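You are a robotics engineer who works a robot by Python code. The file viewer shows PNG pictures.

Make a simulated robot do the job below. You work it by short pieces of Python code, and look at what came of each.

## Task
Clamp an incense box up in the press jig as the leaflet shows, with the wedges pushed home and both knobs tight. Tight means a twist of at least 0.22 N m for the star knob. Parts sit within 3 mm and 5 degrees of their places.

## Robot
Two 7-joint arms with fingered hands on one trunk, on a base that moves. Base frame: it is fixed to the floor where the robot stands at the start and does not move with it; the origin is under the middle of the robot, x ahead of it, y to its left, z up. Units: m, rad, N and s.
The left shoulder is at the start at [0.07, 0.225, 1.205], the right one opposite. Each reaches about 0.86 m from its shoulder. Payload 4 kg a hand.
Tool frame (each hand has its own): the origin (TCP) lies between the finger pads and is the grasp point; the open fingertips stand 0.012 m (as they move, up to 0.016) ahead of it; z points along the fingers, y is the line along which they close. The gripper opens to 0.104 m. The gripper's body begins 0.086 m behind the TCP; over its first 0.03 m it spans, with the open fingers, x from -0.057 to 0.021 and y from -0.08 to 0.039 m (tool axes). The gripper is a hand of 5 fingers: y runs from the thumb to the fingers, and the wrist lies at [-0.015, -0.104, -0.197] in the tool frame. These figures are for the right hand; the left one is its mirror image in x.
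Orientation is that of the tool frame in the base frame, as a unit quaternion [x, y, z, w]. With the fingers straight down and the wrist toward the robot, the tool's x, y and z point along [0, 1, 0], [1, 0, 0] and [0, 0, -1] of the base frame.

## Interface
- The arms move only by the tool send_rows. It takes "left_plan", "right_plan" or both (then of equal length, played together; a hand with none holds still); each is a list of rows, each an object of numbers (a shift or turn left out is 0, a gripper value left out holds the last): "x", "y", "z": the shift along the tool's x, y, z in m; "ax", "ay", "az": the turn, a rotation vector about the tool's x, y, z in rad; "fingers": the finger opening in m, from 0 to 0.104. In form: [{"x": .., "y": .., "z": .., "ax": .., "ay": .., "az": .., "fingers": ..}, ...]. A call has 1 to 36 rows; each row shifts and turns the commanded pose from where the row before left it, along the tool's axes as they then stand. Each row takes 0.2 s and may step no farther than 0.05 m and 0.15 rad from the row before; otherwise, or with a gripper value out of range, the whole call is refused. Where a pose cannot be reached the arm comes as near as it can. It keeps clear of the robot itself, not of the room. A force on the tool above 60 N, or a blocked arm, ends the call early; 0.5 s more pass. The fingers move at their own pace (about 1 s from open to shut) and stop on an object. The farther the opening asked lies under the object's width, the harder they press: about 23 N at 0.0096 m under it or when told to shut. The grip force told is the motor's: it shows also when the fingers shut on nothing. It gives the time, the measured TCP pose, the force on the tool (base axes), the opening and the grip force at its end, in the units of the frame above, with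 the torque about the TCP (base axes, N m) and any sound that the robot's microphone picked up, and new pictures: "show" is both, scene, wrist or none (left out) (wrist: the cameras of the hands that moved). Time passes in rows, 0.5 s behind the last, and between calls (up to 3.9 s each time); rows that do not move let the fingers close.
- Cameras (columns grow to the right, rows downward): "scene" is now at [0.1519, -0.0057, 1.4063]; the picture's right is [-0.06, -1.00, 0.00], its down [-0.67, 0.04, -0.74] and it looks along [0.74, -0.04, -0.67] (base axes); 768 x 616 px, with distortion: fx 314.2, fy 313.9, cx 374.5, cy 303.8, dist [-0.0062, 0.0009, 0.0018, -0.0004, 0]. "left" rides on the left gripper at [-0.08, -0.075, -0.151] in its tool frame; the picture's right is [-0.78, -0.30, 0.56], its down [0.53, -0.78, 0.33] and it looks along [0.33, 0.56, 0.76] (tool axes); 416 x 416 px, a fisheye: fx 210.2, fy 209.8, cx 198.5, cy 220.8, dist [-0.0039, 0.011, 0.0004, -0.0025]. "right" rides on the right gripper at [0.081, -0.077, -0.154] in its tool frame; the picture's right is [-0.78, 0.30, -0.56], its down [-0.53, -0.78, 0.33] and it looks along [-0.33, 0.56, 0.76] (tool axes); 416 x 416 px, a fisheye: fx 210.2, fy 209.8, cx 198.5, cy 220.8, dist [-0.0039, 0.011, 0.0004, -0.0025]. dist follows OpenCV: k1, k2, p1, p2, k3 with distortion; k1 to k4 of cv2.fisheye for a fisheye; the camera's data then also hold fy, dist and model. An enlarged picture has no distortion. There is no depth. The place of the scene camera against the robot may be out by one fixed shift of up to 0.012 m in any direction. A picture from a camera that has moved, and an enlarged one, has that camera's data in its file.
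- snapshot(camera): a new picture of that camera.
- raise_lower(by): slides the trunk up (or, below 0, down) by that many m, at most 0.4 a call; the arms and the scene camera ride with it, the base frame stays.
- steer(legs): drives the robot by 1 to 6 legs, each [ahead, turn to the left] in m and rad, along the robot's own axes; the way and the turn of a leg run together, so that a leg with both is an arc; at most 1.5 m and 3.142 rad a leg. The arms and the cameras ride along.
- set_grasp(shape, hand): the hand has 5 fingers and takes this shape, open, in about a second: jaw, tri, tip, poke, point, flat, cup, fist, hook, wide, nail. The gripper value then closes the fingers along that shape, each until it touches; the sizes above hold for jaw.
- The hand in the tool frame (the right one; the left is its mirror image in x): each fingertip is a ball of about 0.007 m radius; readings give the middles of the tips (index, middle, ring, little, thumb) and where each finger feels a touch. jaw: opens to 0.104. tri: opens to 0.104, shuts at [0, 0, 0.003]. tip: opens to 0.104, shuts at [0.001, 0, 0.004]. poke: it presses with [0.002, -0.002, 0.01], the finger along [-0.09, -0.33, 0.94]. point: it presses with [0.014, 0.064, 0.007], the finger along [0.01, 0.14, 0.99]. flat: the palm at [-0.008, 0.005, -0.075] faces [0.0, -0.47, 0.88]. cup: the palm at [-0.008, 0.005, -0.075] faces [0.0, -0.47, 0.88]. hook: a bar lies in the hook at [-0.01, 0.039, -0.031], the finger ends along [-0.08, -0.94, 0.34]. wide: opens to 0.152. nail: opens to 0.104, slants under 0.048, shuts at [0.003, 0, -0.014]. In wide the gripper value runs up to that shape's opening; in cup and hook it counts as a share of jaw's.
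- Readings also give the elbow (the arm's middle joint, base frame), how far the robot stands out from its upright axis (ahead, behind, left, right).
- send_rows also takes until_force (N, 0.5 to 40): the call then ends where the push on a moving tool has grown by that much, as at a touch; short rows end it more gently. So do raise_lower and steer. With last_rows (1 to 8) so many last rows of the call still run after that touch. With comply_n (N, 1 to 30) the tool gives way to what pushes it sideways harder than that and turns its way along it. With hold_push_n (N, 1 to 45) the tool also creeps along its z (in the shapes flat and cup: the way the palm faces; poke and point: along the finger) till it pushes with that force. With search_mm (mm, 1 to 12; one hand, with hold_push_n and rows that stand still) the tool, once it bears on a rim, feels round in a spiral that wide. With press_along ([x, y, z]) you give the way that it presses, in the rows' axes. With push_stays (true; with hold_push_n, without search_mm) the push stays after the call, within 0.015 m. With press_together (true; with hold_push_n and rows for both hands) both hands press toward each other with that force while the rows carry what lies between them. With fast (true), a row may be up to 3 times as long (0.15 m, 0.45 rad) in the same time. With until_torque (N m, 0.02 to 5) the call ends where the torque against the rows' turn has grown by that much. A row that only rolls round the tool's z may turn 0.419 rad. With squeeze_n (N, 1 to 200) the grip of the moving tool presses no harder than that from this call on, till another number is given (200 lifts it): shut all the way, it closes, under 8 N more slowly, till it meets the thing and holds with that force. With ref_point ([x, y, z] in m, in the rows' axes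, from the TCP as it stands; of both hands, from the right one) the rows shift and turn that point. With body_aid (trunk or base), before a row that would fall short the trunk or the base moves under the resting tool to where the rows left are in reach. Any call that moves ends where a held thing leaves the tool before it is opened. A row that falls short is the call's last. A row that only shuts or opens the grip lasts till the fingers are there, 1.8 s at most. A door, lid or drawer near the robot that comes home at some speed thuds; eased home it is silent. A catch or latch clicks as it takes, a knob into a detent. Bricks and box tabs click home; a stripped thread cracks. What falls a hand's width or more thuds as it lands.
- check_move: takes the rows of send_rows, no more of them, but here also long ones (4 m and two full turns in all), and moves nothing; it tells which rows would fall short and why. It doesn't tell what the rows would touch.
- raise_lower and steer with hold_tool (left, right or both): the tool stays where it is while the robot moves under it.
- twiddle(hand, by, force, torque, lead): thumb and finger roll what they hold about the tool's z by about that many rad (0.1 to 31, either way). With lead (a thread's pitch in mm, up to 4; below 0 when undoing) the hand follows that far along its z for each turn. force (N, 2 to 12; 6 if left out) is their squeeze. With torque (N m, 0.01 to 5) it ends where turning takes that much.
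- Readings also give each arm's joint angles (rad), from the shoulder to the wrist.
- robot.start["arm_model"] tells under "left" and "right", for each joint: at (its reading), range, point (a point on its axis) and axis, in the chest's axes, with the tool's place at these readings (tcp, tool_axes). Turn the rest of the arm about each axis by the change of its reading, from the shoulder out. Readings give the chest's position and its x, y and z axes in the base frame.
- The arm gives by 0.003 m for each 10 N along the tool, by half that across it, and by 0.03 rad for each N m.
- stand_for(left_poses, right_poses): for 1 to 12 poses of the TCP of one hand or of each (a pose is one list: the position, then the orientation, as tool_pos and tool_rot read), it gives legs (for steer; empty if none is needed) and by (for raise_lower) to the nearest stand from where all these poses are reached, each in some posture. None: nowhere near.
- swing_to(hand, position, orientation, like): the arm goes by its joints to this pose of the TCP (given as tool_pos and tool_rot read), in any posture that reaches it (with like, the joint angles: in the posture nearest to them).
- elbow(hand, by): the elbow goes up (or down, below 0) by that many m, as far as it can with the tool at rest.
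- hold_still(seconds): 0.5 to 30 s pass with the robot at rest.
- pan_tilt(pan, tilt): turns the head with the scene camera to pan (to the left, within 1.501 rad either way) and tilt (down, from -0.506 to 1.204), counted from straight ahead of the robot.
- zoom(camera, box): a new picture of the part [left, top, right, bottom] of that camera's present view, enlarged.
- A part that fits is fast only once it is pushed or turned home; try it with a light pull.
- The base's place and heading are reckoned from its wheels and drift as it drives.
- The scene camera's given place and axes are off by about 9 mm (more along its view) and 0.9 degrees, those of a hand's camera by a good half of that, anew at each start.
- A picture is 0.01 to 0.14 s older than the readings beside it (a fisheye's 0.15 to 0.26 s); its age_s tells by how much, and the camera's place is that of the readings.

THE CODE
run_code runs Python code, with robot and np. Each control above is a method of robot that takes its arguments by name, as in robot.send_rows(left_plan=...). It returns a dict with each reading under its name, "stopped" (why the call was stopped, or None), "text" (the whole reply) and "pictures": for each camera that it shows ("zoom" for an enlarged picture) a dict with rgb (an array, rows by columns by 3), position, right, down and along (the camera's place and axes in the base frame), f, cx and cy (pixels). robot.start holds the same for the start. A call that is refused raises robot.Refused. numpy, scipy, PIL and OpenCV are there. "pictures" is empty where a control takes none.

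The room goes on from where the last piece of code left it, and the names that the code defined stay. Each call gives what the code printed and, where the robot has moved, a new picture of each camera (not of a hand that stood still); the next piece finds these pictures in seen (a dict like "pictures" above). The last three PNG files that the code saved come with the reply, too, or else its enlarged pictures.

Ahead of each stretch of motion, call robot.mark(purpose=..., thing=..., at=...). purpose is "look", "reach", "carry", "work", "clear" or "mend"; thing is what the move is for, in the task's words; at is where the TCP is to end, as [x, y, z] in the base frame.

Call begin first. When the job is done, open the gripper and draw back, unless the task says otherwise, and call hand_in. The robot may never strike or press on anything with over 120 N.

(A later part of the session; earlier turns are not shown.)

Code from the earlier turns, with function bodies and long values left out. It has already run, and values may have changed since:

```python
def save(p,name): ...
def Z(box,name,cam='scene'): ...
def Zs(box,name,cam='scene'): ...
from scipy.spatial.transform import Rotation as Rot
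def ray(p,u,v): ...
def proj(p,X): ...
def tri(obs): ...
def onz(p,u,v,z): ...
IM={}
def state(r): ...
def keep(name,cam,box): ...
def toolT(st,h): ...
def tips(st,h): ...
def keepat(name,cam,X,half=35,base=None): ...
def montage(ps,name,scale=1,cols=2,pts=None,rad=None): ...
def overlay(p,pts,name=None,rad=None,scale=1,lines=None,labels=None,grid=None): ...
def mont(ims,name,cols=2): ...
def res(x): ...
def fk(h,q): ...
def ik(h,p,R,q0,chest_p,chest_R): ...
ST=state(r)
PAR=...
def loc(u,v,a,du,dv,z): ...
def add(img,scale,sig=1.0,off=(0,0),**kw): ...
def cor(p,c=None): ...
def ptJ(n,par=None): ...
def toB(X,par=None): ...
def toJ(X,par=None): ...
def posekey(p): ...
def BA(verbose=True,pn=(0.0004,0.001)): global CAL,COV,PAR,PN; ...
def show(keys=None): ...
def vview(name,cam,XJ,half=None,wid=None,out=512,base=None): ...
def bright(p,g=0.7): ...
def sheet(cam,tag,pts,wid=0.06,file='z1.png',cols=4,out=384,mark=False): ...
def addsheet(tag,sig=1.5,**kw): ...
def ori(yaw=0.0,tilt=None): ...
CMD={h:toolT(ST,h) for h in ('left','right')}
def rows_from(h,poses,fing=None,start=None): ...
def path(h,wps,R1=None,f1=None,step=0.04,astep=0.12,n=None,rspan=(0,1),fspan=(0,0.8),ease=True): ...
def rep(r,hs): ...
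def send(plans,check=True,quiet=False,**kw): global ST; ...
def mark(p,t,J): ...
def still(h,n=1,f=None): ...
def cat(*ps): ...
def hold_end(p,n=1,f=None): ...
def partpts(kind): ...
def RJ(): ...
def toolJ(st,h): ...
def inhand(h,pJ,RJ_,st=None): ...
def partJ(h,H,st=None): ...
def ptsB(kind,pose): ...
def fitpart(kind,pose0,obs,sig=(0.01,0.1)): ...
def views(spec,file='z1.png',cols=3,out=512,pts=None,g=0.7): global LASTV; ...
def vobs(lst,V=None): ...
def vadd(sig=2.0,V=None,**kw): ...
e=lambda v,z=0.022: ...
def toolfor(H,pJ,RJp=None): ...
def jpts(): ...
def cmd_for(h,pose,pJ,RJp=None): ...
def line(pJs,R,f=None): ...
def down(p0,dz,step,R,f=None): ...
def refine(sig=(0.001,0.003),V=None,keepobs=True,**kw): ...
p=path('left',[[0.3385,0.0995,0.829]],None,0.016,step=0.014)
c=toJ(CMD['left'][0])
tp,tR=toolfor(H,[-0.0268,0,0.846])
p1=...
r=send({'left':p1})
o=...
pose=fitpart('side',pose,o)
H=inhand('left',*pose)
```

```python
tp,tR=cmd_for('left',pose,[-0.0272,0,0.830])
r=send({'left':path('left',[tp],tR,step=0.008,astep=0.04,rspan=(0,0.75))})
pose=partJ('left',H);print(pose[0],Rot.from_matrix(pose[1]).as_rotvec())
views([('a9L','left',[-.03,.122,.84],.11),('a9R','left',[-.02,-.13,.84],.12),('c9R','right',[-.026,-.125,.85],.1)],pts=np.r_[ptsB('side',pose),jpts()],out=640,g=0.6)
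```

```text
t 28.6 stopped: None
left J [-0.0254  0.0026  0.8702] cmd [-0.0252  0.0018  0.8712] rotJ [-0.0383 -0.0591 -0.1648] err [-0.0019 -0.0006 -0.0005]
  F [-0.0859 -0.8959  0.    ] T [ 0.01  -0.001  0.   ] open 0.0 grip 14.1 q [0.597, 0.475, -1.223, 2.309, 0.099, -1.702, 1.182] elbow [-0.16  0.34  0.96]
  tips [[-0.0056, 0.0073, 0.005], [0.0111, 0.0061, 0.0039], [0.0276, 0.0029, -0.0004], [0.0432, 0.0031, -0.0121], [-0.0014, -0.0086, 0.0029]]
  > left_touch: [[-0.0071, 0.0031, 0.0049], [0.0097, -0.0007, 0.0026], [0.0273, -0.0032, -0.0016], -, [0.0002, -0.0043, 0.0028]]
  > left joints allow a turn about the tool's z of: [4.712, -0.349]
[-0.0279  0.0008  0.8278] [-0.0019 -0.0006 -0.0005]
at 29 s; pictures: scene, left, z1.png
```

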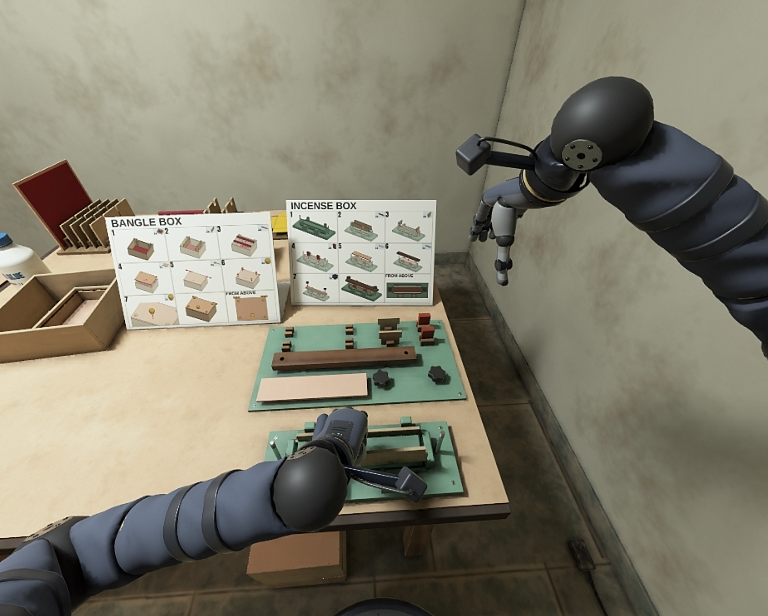

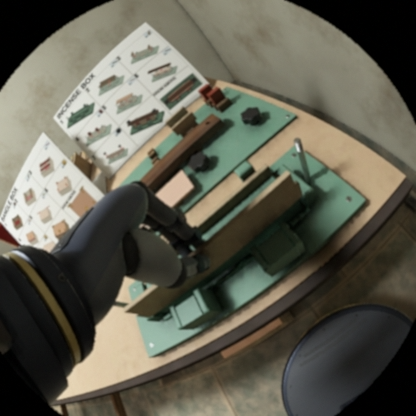

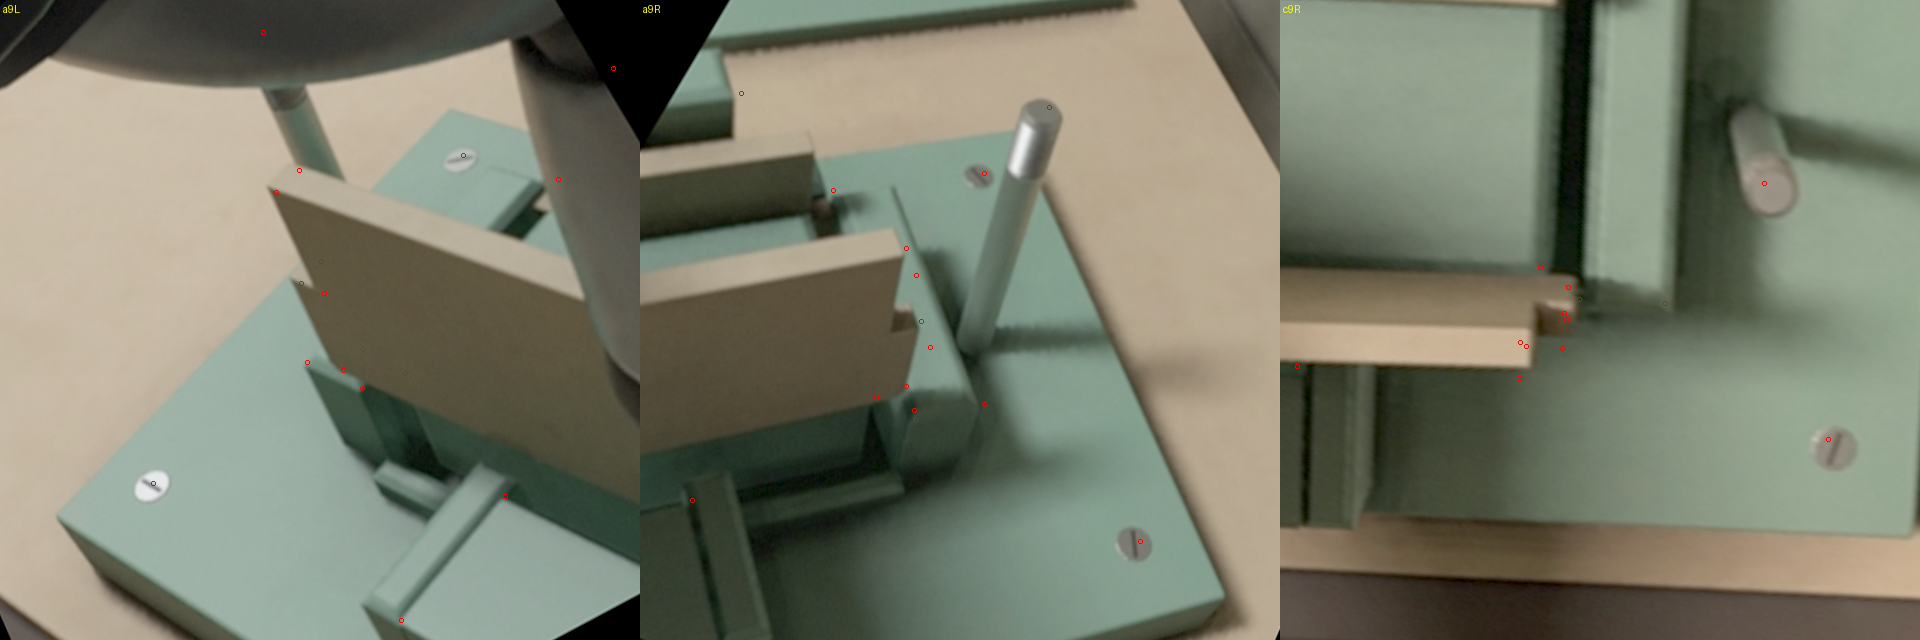

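```python
refine(scFL=(152,486),scBL=(460,159),bFL=(57,517),bBL=(451,110),wRoL=(503,499),rodR=(1041,111),scBR=(978,176),scFR=(1134,544),bFR=(1225,595),poR=(734,97),rodR_=(1771,191),scFR_=(1834,447))
o=vobs([('FL',267,186),('BL',290,165),('mL',292,279),('FR',904,255),('BR',895,229),('mR',919,327),('nR',911,304),('bR',906,390),('FR',1531,367),('BR',1532,329),('mR',1572,335)])
pose=fitpart('side',pose,o);H=inhand('left',*pose);print(H)
if abs(pose[0][0]+0.027)<0.003 and np.abs(Rot.from_matrix(pose[1]).as_rotvec()).max()<0.03:
    tp,tR=cmd_for('left',pose,[-0.027,0,0.828])
    r=send({'left':cat(line([tp],tR),down(tp,0.0335,0.004,tR))},until_force=9)
    pose2=partJ('left',H);print(pose2[0],Rot.from_matrix(pose2[1]).as_rotvec())
    pose=(np.array([-0.0268,0,PAR['zb']]),np.eye(3))
    views([('aAL','left',[-.03,.122,.82],.11),('aAR','left',[-.02,-.13,.83],.12),('cAR','right',[-.026,-.125,.85],.1)],pts=np.r_[ptsB('side',pose),jpts()],out=640,g=0.6)
```

```text
cam right [ 0.0002  0.0004 -0.0001  0.0016 -0.0017  0.0001] res [-0.2  0.2  0.1 -0.3]
cam left [-0.0003 -0.0013  0.0012  0.0017 -0.0007 -0.0017] res [ 0.7  0.5  0.8  1.4 -0.4 -1.7 -1.7 -1.  -0.2  0.2  0.1  0.3  0.5 -0.2 -0.  -0.4  0.  -0.4  0.6  0.6]
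part [-0.0263  0.0006  0.8303] rot [ 0.0031 -0.0069  0.0169] shift [ 0.0016 -0.0002  0.0025  0.005  -0.0063  0.0175] sd [0.0003 0.0001 0.0002 0.0034 0.008  0.0023]
 res [ 0.2  0.8 -0.2 -0.2  0.1 -0.4  0.7  0.1 -0.  -0.4  0.6  0.2 -0.3 -1.1 -1.   1.1 -0.3 -0.1 -0.3  0.2 -0.1  0.1]
(array([-0.0008, -0.003 ,  0.0398]), array([[ 0.1815,  0.9827, -0.0375],
       [ 0.9822, -0.1793,  0.0557],
       [ 0.048 , -0.0469, -0.9977]]))
t 31.6 stopped: stopped in row 10 (left hand): the force on the tool changed by as much as was asked; the commanded pose now lies on the row's line, as far along as the tool got
left J [-0.0251  0.0004  0.8386] cmd [-0.0251  0.0004  0.8386] rotJ [-0.0399 -0.0633 -0.1776] err [ 0.  0. -0.]
  F [ 0.0423 -0.6068  2.6   ] T [-0.0138 -0.0389  0.04  ] open 0.0 grip 13.9 q [0.559, 0.503, -1.269, 2.251, 0.045, -1.593, 1.197] elbow [-0.18  0.34  0.96]
  tips [[-0.0056, 0.0073, 0.005], [0.0108, 0.0062, 0.0034], [0.0276, 0.0029, -0.0004], [0.0432, 0.0031, -0.0121], [0.0002, -0.0093, 0.0038]]
  > left_touch: [[-0.0065, 0.0035, 0.0051], [0.0104, -0.0006, 0.0025], [0.0274, -0.0022, -0.0007], -, [-0.0001, -0.0035, 0.003]]
  > left joints allow a turn about the tool's z of: [4.712, -0.524]
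  > stopped in row 10 (left hand): the force on the tool changed by as much as was asked; the commanded pose now lies on the row's line, as far along as the tool got
[-0.0258 -0.0017  0.7987] [ 0.0014 -0.0112  0.0042]
at 32 s; pictures: scene, left, z1.png
```

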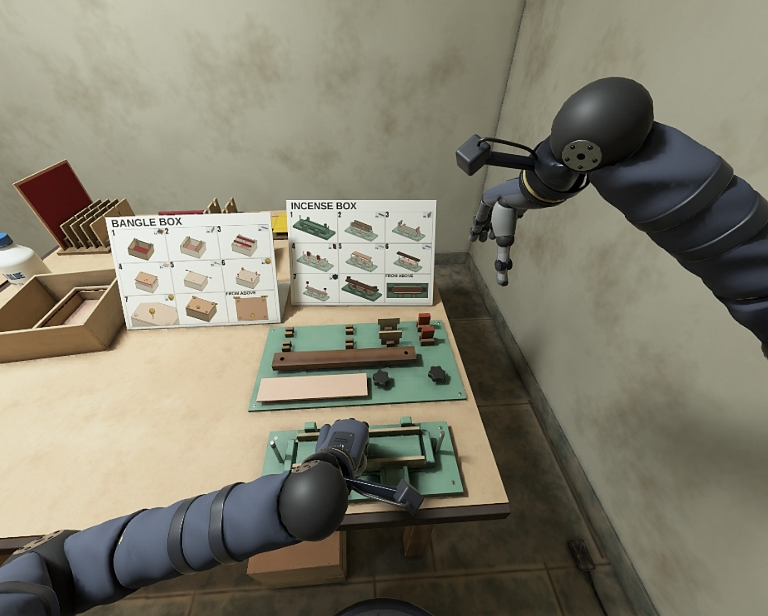

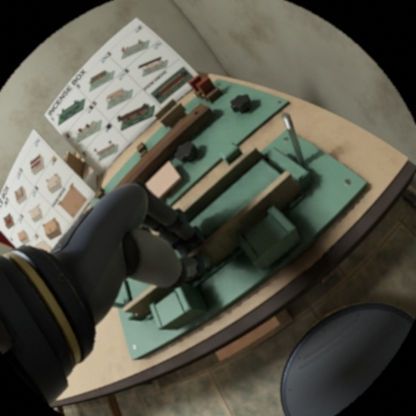

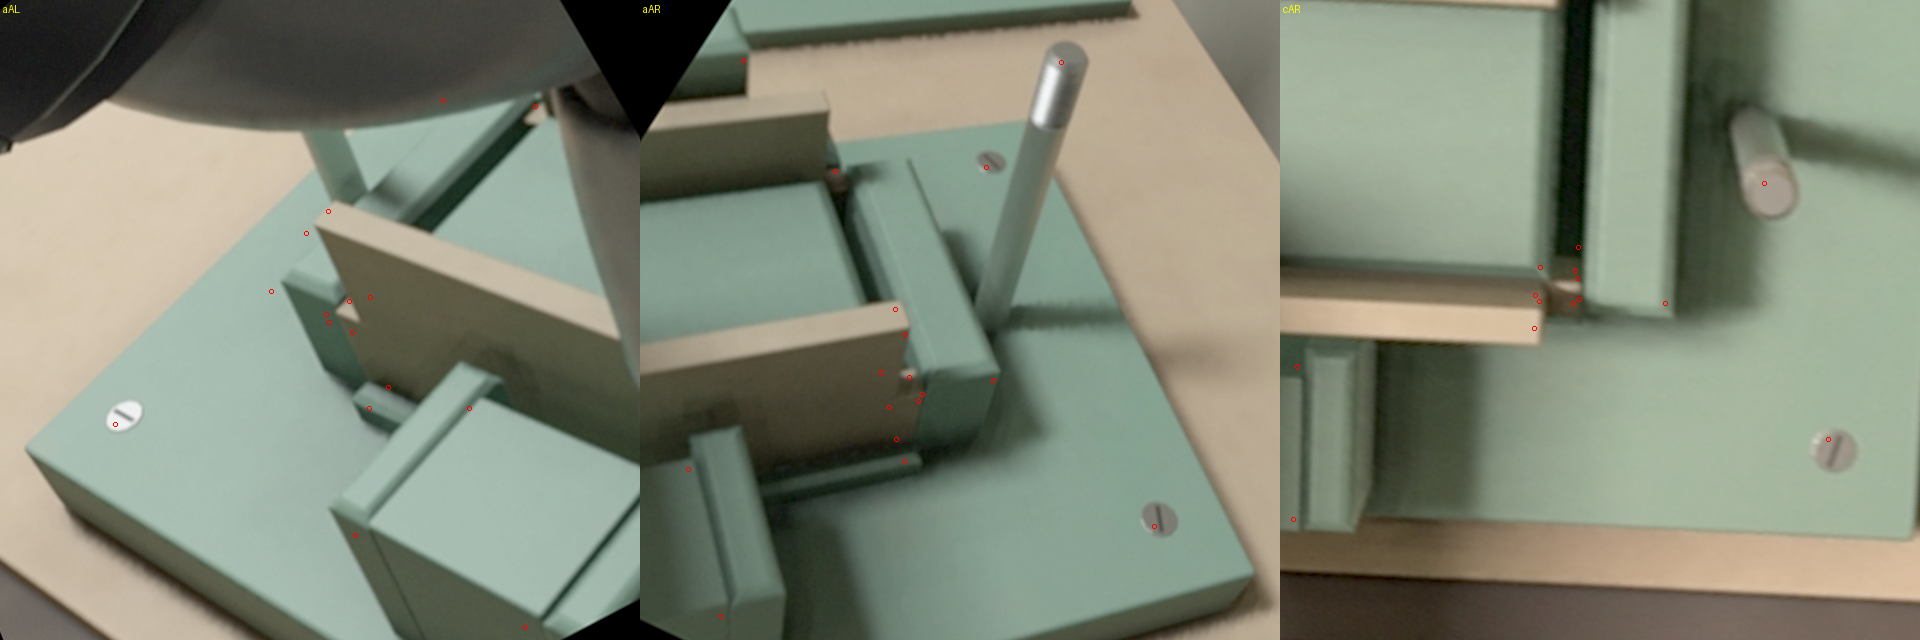

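```python
refine(scFL=(124,416),bFL=(25,449),eoL=(282,283),wRoL=(477,398),wFoL=(370,524),rodR=(1066,55),scBR=(990,162),scFR=(1159,519),bFR=(1254,572),poR=(749,54),eoR=(999,373),rodR_=(1771,193),scFR_=(1834,450))
o=vobs([('FL',315,226),('BL',336,202),('mL',335,315),('FR',909,328),('BR',900,301),('FR',1540,345),('BR',1542,309)])
fitpart('side',pose,o)
p_,R_=toolJ(ST,'left');T=lambda x,y,z:p_+R_@np.array([x,y,z])
views([('aBt','left',T(0,-.015,-.025),.11),('cBt','right',T(0,0,-.03),.14)],out=900,cols=2,g=0.5)
ims=[]
for a in ('aBt','cBt'):
    L=[(toB(T(-0.008,y,0.01)),toB(T(-0.008,y,-0.07))) for y in np.arange(-0.05,0.051,0.01)]+[(toB(T(-0.008,-0.05,z)),toB(T(-0.008,0.05,z))) for z in np.arange(-0.07,0.011,0.01)]
    ims.append(overlay(cor(bright(IM[a],0.5)),toB(np.array([T(-0.008,0,0)])),lines=L))
mont(ims,'z1.png')
```

```text
cam left [-0.0012  0.0006 -0.0006  0.0002  0.0008  0.0032] res [ 0.4  0.8 -0.5 -1.5 -0.4  0.1  1.8  1.  -1.4  1.1  0.3 -0.2  0.5 -0.  -0.6  0.5 -0.  -0.1 -0.2 -1.  -1.  -0.1]
cam right [ 0.0003  0.0004 -0.0002  0.0017 -0.0023  0.0002] res [-0.2  0.3  0.1 -0.4]
part [-0.0276  0.0003  0.7973] rot [-0.0004  0.0062 -0.0008] shift [-0.0008  0.0003  0.0004 -0.0004  0.0062 -0.0008] sd [0.0008 0.0002 0.0003 0.0043 0.0174 0.0031]
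 res [-0.5 -0.6  0.2  0.6  0.3 -0.   0.2 -0.6  0.   0.6 -0.3 -0.4 -0.4 -0. ]
at 32 s; pictures: z1.png
```

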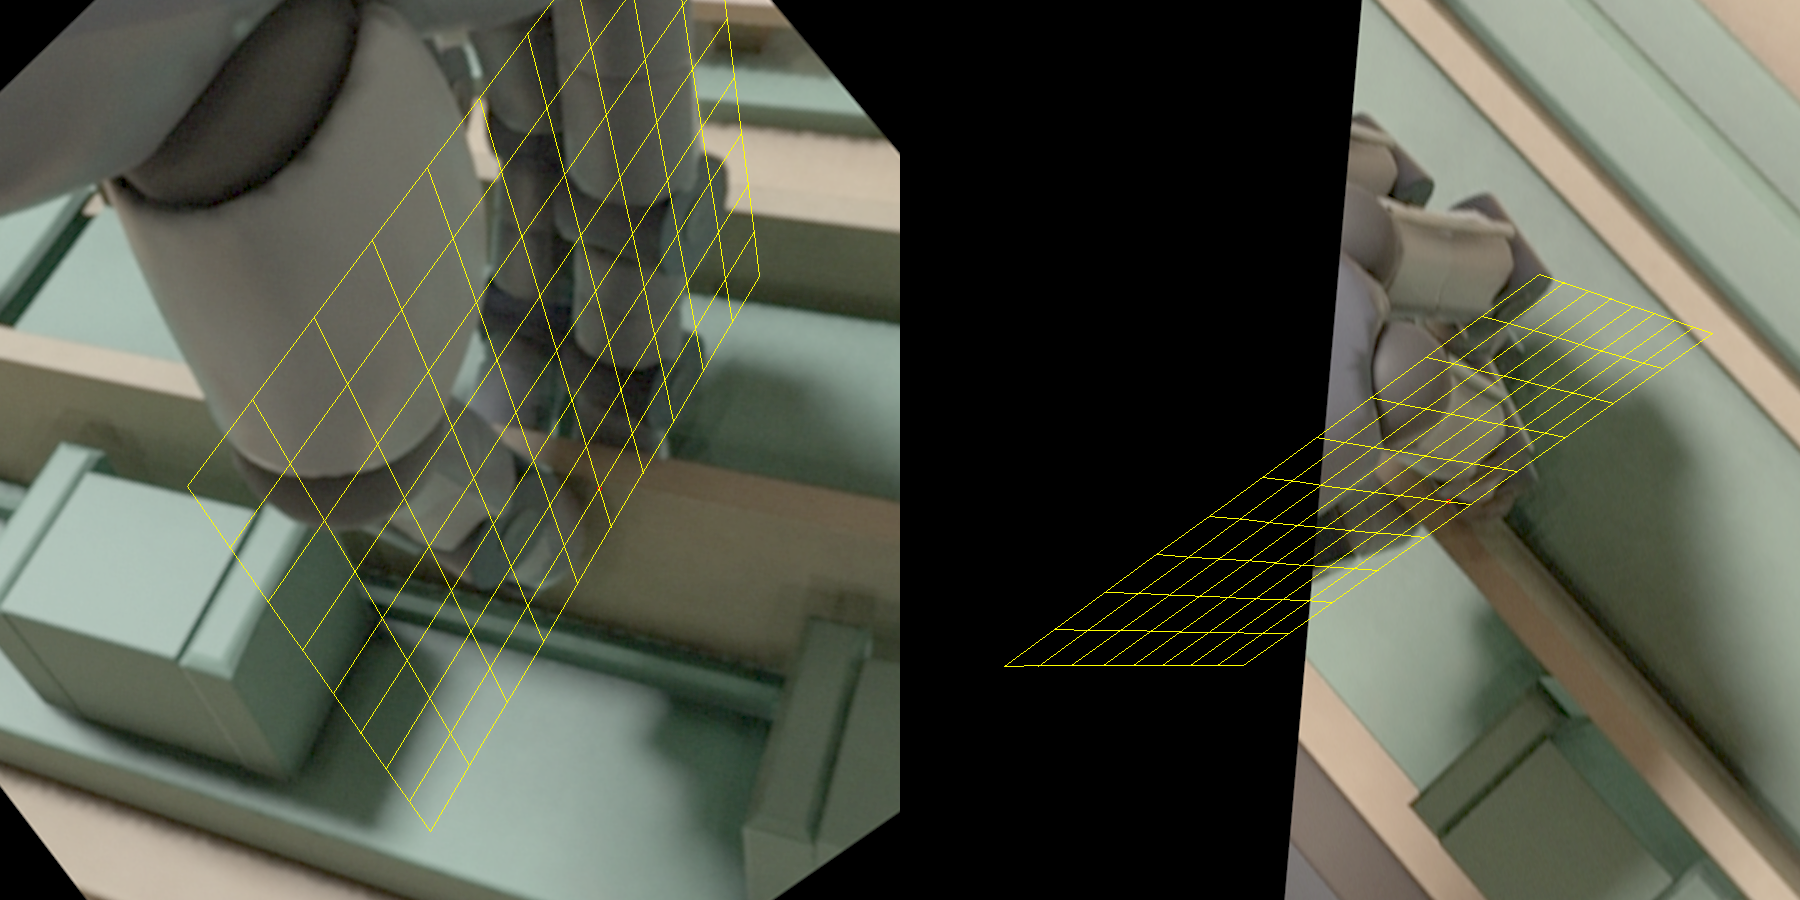

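```python
def onplane_tool(a,u,v,ax,val,h='left'):
    c=cor(IM[a]);o,d=ray(c,u,v);p,R=toolT(IM[a]['st'],h);o=R.T@(o-p);d=R.T@d;return o+d*(val-o[ax])/d[ax]
def tri_tool(obs,h='left'):
    X,e=tri([(cor(IM[a]),u,v) for a,u,v in obs]);p,R=toolT(IM[obs[0][0]]['st'],h);return R.T@(X-p),e
print('IP cap open27',tri_tool([('l2f',232,467),('r2f',292,487),('s2f',352,425)]))
print('MCP ball open27',tri_tool([('l2f',45,330),('r2f',200,400),('s2f',290,278)]))
print('idx DIP cap',tri_tool([('l2f',503,105),('r2f',470,262),('s2f',436,192)]))
for x in (-0.008,-0.011): print('closed IP',onplane_tool('aBt',532,530,0,x),'idx DIP',onplane_tool('aBt',690,375,0,x-0.007),'idx PIP',onplane_tool('aBt',705,215,0,x-0.007))
for x in (0.0,0.004): print('closed MCP',onplane_tool('aBt',345,420,0,x))
```

```text
IP cap open27 (array([-0.0077, -0.033 , -0.0141]), array([0.0019, 0.0021, 0.0021]))
MCP ball open27 (array([-0.0021, -0.0394, -0.0518]), array([0.0018, 0.0023, 0.0006]))
idx DIP cap (array([-0.0147,  0.0284, -0.0098]), array([0.0008, 0.0014, 0.0019]))
closed IP [-0.008  -0.0144 -0.0105] idx DIP [-0.015   0.0163 -0.0087] idx PIP [-0.015   0.0263 -0.0295]
closed IP [-0.011  -0.0172 -0.0164] idx DIP [-0.018   0.0119 -0.0152] idx PIP [-0.018   0.0215 -0.0351]
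closed MCP [ 0.     -0.0267 -0.0461]
closed MCP [ 0.004  -0.024  -0.0406]
at 32 s; pictures: none, as the robot has not moved
```

```python
cp=np.array(ST['chest position']);cR=np.array(ST['chest axes']).T
if cR[1,0]<0: cR=cR.T
print(toJ(cp),cR)
def iktest(h,seq,q=None):
    q=np.array(ST[h+'_joint angles']) if q is None else q
    for J,yaw in seq:
        q,e,el,d=ik(h,toB(J),ori(yaw) if np.isscalar(yaw) else yaw,q,cp,cR);print(h,J,yaw if np.isscalar(yaw) else '',q.round(2),'err',round(e,1),toJ(el).round(2),round(d,3))
hp=np.pi/2
iktest('left',[([.287,-.068,.829],0),([.15,0.05,.9],-.8),([-.018,.118,.89],-hp),([-.018,.118,.85],-hp)])
iktest('right',[([.338,-.104,.829],0),([.15,-.118,.9],-.8),([.018,-.118,.89],-hp),([.018,-.118,.85],-hp),([-.018,-.118,.85],-hp)])
iktest('right',[([.338,-.104,.829],0),([.15,-.118,.9],.8),([.018,-.118,.89],hp),([.018,-.118,.85],hp),([-.018,-.118,.85],hp)])
iktest('right',[([.338,-.104,.829],0),([.15,0,.9],-.8),([.018,.118,.89],-hp),([.018,.118,.85],-hp)])
iktest('left',[([.287,-.068,.829],0),([.15,-0.1,.9],-.8),([-.018,-.118,.89],-hp),([-.018,-.118,.85],-hp)])
```

```text
[-0.4123 -0.0247  1.204 ] [[ 0.9955 -0.0944 -0.0001]
 [ 0.0944  0.9955 -0.0001]
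 [ 0.0001  0.0001  1.    ]]
left [0.287, -0.068, 0.829] 0 [ 1.05 -0.11 -1.06  0.76  0.34 -1.08  0.87] err 0.0 [-0.05  0.15  1.05] 0.609
left [0.15, 0.05, 0.9] -0.8 [ 0.92  0.58 -1.01  1.72  0.98 -1.15  0.13] err 0.0 [-0.11  0.37  1.04] 0.448
left [-0.018, 0.118, 0.89] -1.5707963267948966 [ 0.71  0.96 -0.93  2.08  1.52 -1.18 -0.69] err 0.0 [-0.2   0.46  1.06] 0.359
left [-0.018, 0.118, 0.85] -1.5707963267948966 [ 0.65  0.94 -0.96  2.02  1.47 -1.11 -0.75] err 0.0 [-0.21  0.46  1.04] 0.374
right [0.338, -0.104, 0.829] 0 [ 1.17  0.1  -1.26  0.68 -2.44  0.89 -2.42] err 0.0 [-0.04 -0.26  1.08] 0.617
right [0.15, -0.118, 0.9] -0.8 [ 1.08  0.32 -1.27  1.64 -2.66  1.96 -1.3 ] err 0.0 [-0.06 -0.34  1.06] 0.466
right [0.018, -0.118, 0.89] -1.5707963267948966 [ 1.48  0.25 -1.83  1.78 -1.73  1.96 -0.01] err 0.0 [-0.02 -0.31  1.17] 0.435
right [0.018, -0.118, 0.85] -1.5707963267948966 [ 1.42  0.23 -1.89  1.72 -1.79  1.9  -0.02] err 0.0 [-0.02 -0.31  1.15] 0.447
right [-0.018, -0.118, 0.85] -1.5707963267948966 [ 1.4   0.24 -1.89  1.84 -1.78  1.92  0.1 ] err 0.0 [-0.02 -0.31  1.14] 0.42
right [0.338, -0.104, 0.829] 0 [ 1.17  0.1  -1.26  0.68 -2.44  0.89 -2.42] err 0.0 [-0.04 -0.26  1.08] 0.617
right [0.15, -0.118, 0.9] 0.8 [ 1.12  0.7  -1.29  1.73 -2.03  0.97 -2.93] err 0.0 [-0.1  -0.45  1.09] 0.446
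right [0.018, -0.118, 0.89] 1.5707963267948966 [ 1.97  0.58 -2.52  2.11 -1.96  0.16 -2.95] err 37.5 [-0.08 -0.42  1.3 ] 0.352
right [0.018, -0.118, 0.85] 1.5707963267948966 [ 1.86  0.57 -2.52  2.03 -2.03  0.12 -2.95] err 32.1 [-0.07 -0.42  1.27] 0.372
right [-0.018, -0.118, 0.85] 1.5707963267948966 [ 1.86  0.6  -2.52  2.11 -2.05  0.15 -2.95] err 21.9 [-0.07 -0.43  1.27] 0.351
right [0.338, -0.104, 0.829] 0 [ 1.17  0.1  -1.26  0.68 -2.44  0.89 -2.42] err 0.0 [-0.04 -0.26  1.08] 0.617
right [0.15, 0, 0.9] -0.8 [ 1.15 -0.01 -1.35  1.34 -2.64  1.96 -1.22] err 0.0 [-0.04 -0.23  1.07] 0.527
right [0.018, 0.118, 0.89] -1.5707963267948966 [ 1.39 -0.35 -1.73  1.13 -1.74  1.96 -0.09] err 26.2 [-0.04 -0.12  1.15] 0.563
right [0.018, 0.118, 0.85] -1.5707963267948966 [ 1.26 -0.35 -1.7   1.08 -1.9   1.96 -0.12] err 27.3 [-0.05 -0.12  1.11] 0.57
left [0.287, -0.068, 0.829] 0 [ 1.05 -0.11 -1.06  0.76  0.34 -1.08  0.87] err 0.0 [-0.05  0.15  1.05] 0.609
left [0.15, -0.1, 0.9] -0.8 [ 1.    0.21 -1.13  1.52  0.78 -1.19  0.32] err 0.0 [-0.06  0.25  1.04] 0.493
left [-0.018, -0.118, 0.89] -1.5707963267948966 [ 0.93  0.3  -1.23  1.85  1.13 -1.2  -0.21] err 0.0 [-0.08  0.28  1.02] 0.418
left [-0.018, -0.118, 0.85] -1.5707963267948966 [ 0.87  0.3  -1.26  1.8   1.09 -1.13 -0.27] err 0.0 [-0.09  0.28  1.  ] 0.431
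at 32 s; pictures: none, as the robot has not moved
```

```python
c=toJ(CMD['left'][0])
mark('clear','second long side',c+[0,0,0.03])
r=send({'left':cat(still('left',1,0.02),line([c+[0,0,0.008],c+[0,0,0.025]],CMD['left'][1]))},quiet=True)
mark('reach','first end piece',[0.288,-0.102,0.829])
pl=path('left',[[-0.005,-0.005,0.89],[0.13,-0.05,0.905],[0.275,-0.098,0.88],[0.2885,-0.102,0.853]],ori(-0.11),0.022)
r=send({'left':pl})
views([('aCe','left',[.286,-.1,.825],.1),('bCe','scene',[.286,-.09,.825],.1),('bCj','scene',[0,-.07,.825],.17)],pts=np.r_[toB(np.array([ptJ(n+s) for n in ('e1F','e1B','e1m','e2F','e2B') for s in 'LR'])),tips(ST,'left')],out=640,g=0.6)
```

```text
t 36.6 stopped: None
left J [ 0.2862 -0.1031  0.8495] cmd [ 0.2885 -0.102   0.853 ] rotJ [-0.0008  0.0128 -0.1125] err [-0.0001  0.0128 -0.0025]
  F [-0.0423  0.6068  0.6   ] T [ 0.0071 -0.0308 -0.02  ] open 0.0208 grip 0.0 q [1.169, -0.152, -1.25, 0.681, 0.581, -1.014, 0.829] elbow [-0.04  0.13  1.08]
  tips [[-0.0063, 0.0166, 0.005], [0.0111, 0.018, 0.0031], [0.0266, 0.0181, 0.0007], [0.0422, 0.0203, -0.0123], [-0.0003, -0.0195, 0.0034]]
  > left joints allow a turn about the tool's z of: [0.698, -0.349]
at 37 s; pictures: scene, left, z1.png
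```

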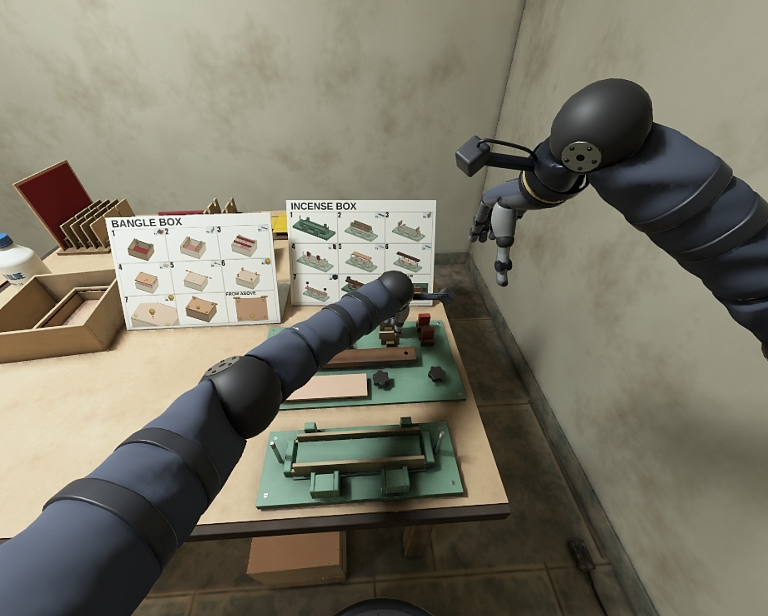

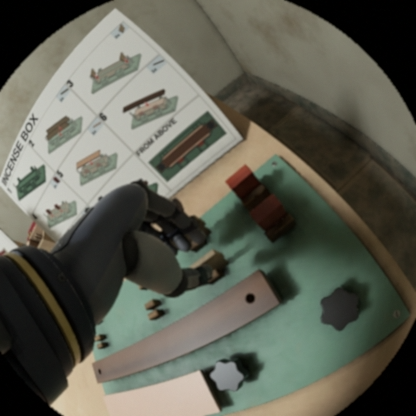

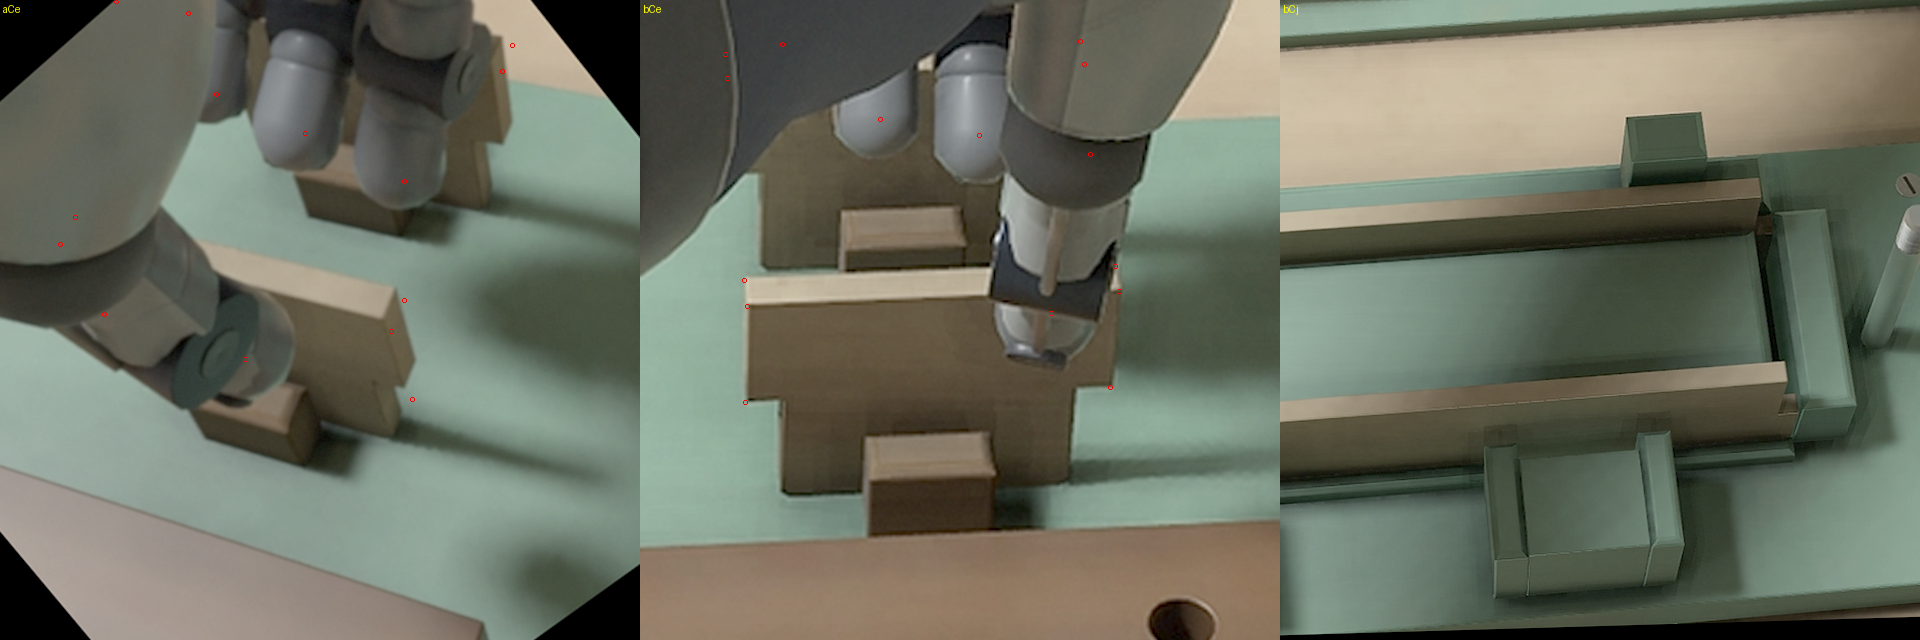

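```python
sheet('left','lC',['holeR','tsFR','tsBR','w1FL','w2FL','k1','k2','plBR'],0.06,'z2.png',mark=True)
p=path('left',[[0.290,-0.1015,0.831]],None,0.016,step=0.014)
r=send({'left':hold_end(p,1,0.0)},squeeze_n=10)
H=inhand('left',np.array([PAR['e1u'],PAR['e1v'],PAR['zt']]),np.eye(3));print(H)
```

```text
t 38.7 stopped: None
left J [ 0.2886 -0.1036  0.8271] cmd [ 0.29   -0.1015  0.831 ] rotJ [-0.0023  0.0114 -0.1125] err [-0.0017  0.0115 -0.0025]
  F [-0.2509  0.5263 -0.6   ] T [ 0.0209  0.008  -0.02  ] open 0.0018 grip 10.2 q [1.182, -0.178, -1.36, 0.588, 0.663, -0.927, 0.845] elbow [-0.04  0.12  1.08]
  tips [[-0.0062, 0.0074, 0.0043], [0.0109, 0.0061, 0.0028], [0.0264, 0.0034, -0.0005], [0.0415, 0.0041, -0.0121], [-0.0014, -0.0097, 0.0026]]
  > left_touch: [[-0.0063, 0.0027, 0.0039], [0.0103, -0.0002, 0.0034], [0.027, -0.0022, -0.0001], -, [0.001, -0.0038, 0.0027]]
  > left joints allow a turn about the tool's z of: [0.524, -0.175]
(array([ 0.0179, -0.0037,  0.0401]), array([[ 0.1123,  0.9937, -0.0029],
       [ 0.9936, -0.1123, -0.0113],
       [-0.0115, -0.0016, -0.9999]]))
at 39 s; pictures: scene, left, z2.png
```

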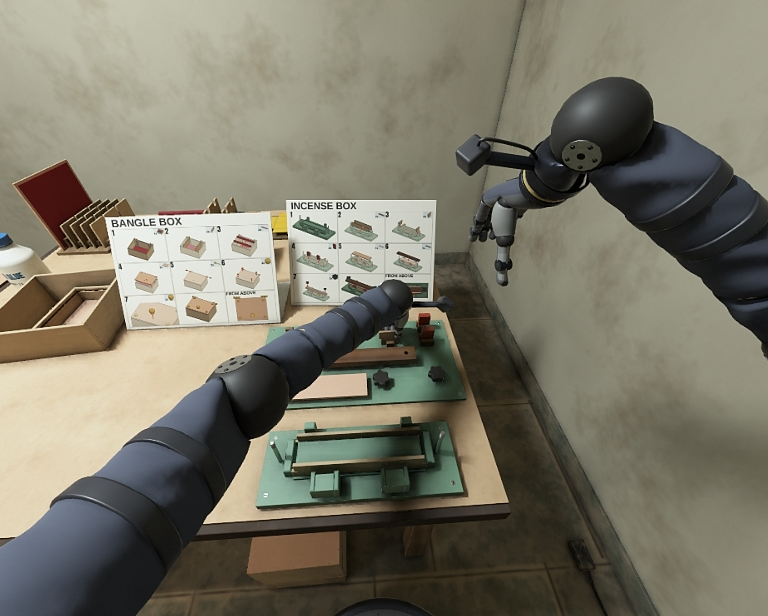

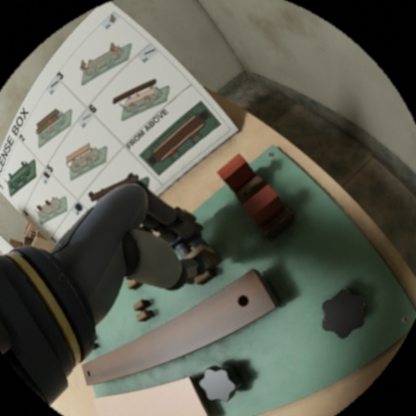

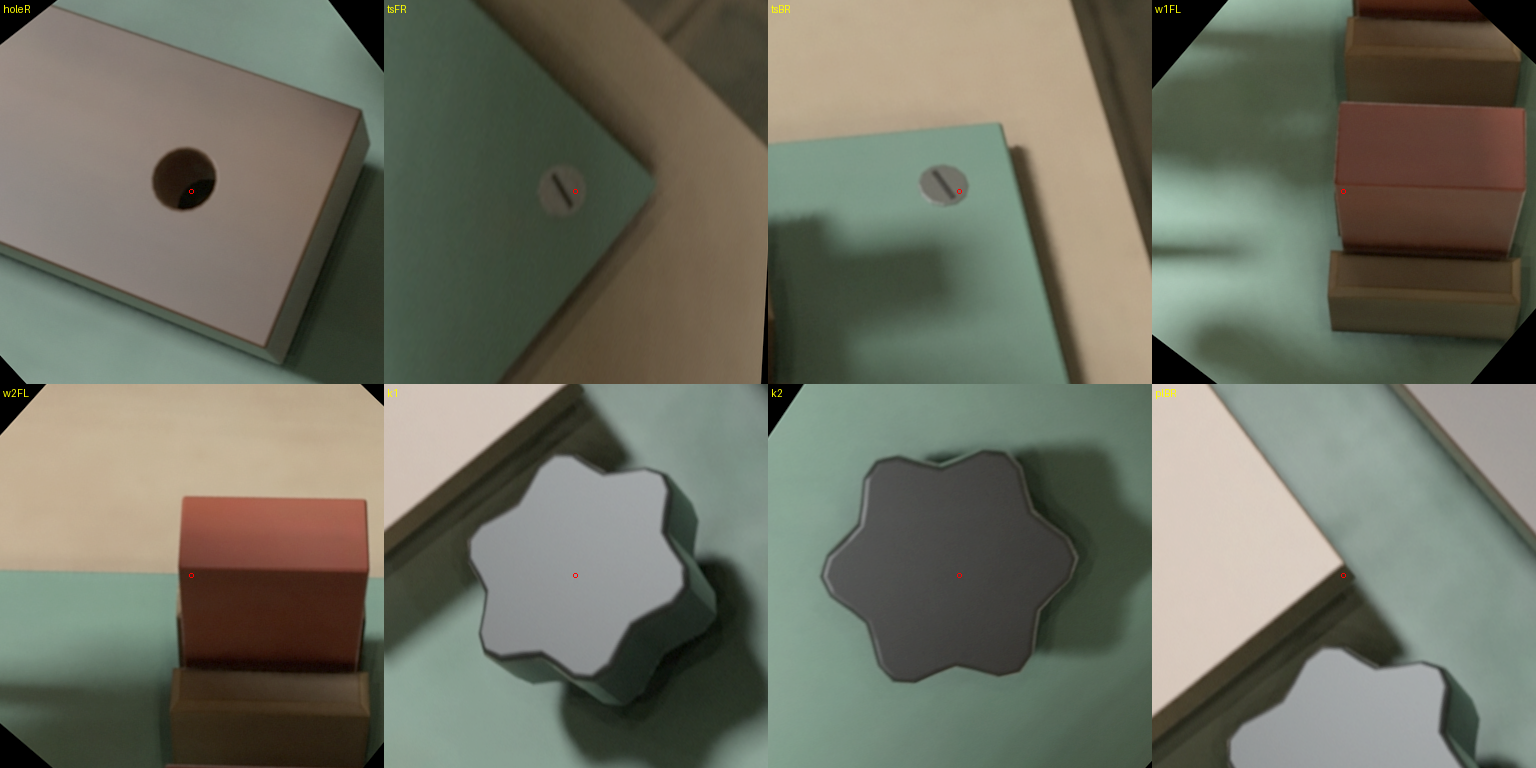

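```python
addsheet('lC',2.0,holeR=(184,179),baBR=(361,110),baFR=(265,346),tsFR=(562,190),tsBR=(944,185),tBR=(1001,123),w1FL=(1336,184),w1FR=(1525,189),w1BL=(1341,102),w1BR=(1524,109),w2FL=(179,569),w2FR=(369,569),w2BL=(183,496),w2BR=(366,500),k1=(577,565),k2=(950,566),plBR=(1344,563))
RE=Rot.from_euler('z',-hp).as_matrix()
mark('carry','first end piece',[-0.018,0.12,0.853])
c=toJ(CMD['left'][0]);tp,tR=toolfor(H,[0,0.118,0.85],RE);print(tp)
r=send({'left':line([c+[0,0,0.007],c+[0,0,0.02]],CMD['left'][1])},quiet=True)
p1=path('left',[c+[-0.004,0,0.04],[0.22,-0.05,0.90],[0.07,0.075,0.922],[tp[0]+0.005,tp[1]-0.003,0.912],tp],tR,step=0.04,astep=0.14,rspan=(0.08,0.92))
r=send({'left':p1})
pose=partJ('left',H);print(pose[0])
views([('aDe','left',[0,.118,.86],.11),('bDe','scene',[0,.118,.85],.12),('cDe','right',[0,.118,.86],.12),('aDa','left',[-.04,.14,.80],.1),('aDb','left',[-.05,.06,.83],.1),('aDc','left',[-.02,-.15,.83],.14)],pts=np.r_[ptsB('end',pose),jpts()],out=640,g=0.6)
```

```text
[-0.0182  0.1158  0.8901]
t 43.6 stopped: None
left J [-0.0194  0.1158  0.8903] cmd [-0.0182  0.1158  0.8901] rotJ [-0.0042  0.0114 -1.6843] err [-0.0065  0.0079 -0.001 ]
  F [-0.3463 -0.4691 -0.2   ] T [-0.01   0.001  0.02 ] open 0.0009 grip 10.2 q [1.124, 1.011, -1.421, 2.033, 1.717, -0.995, -0.819] elbow [-0.17  0.47  1.12]
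  tips [[-0.0068, 0.0064, 0.005], [0.0109, 0.0061, 0.0028], [0.0264, 0.0036, 0.0014], [0.0423, 0.0032, -0.0117], [-0.0001, -0.0093, 0.0032]]
  > left_touch: [[-0.007, 0.0017, 0.0036], [0.011, 0.0001, 0.0032], [0.0264, -0.0017, 0.0001], -, [0.0006, -0.0039, 0.0037]]
  > left joints allow a turn about the tool's z of: [2.793, -2.094]
[-0.0015  0.1177  0.8501]
at 44 s; pictures: scene, left, z1.png
```

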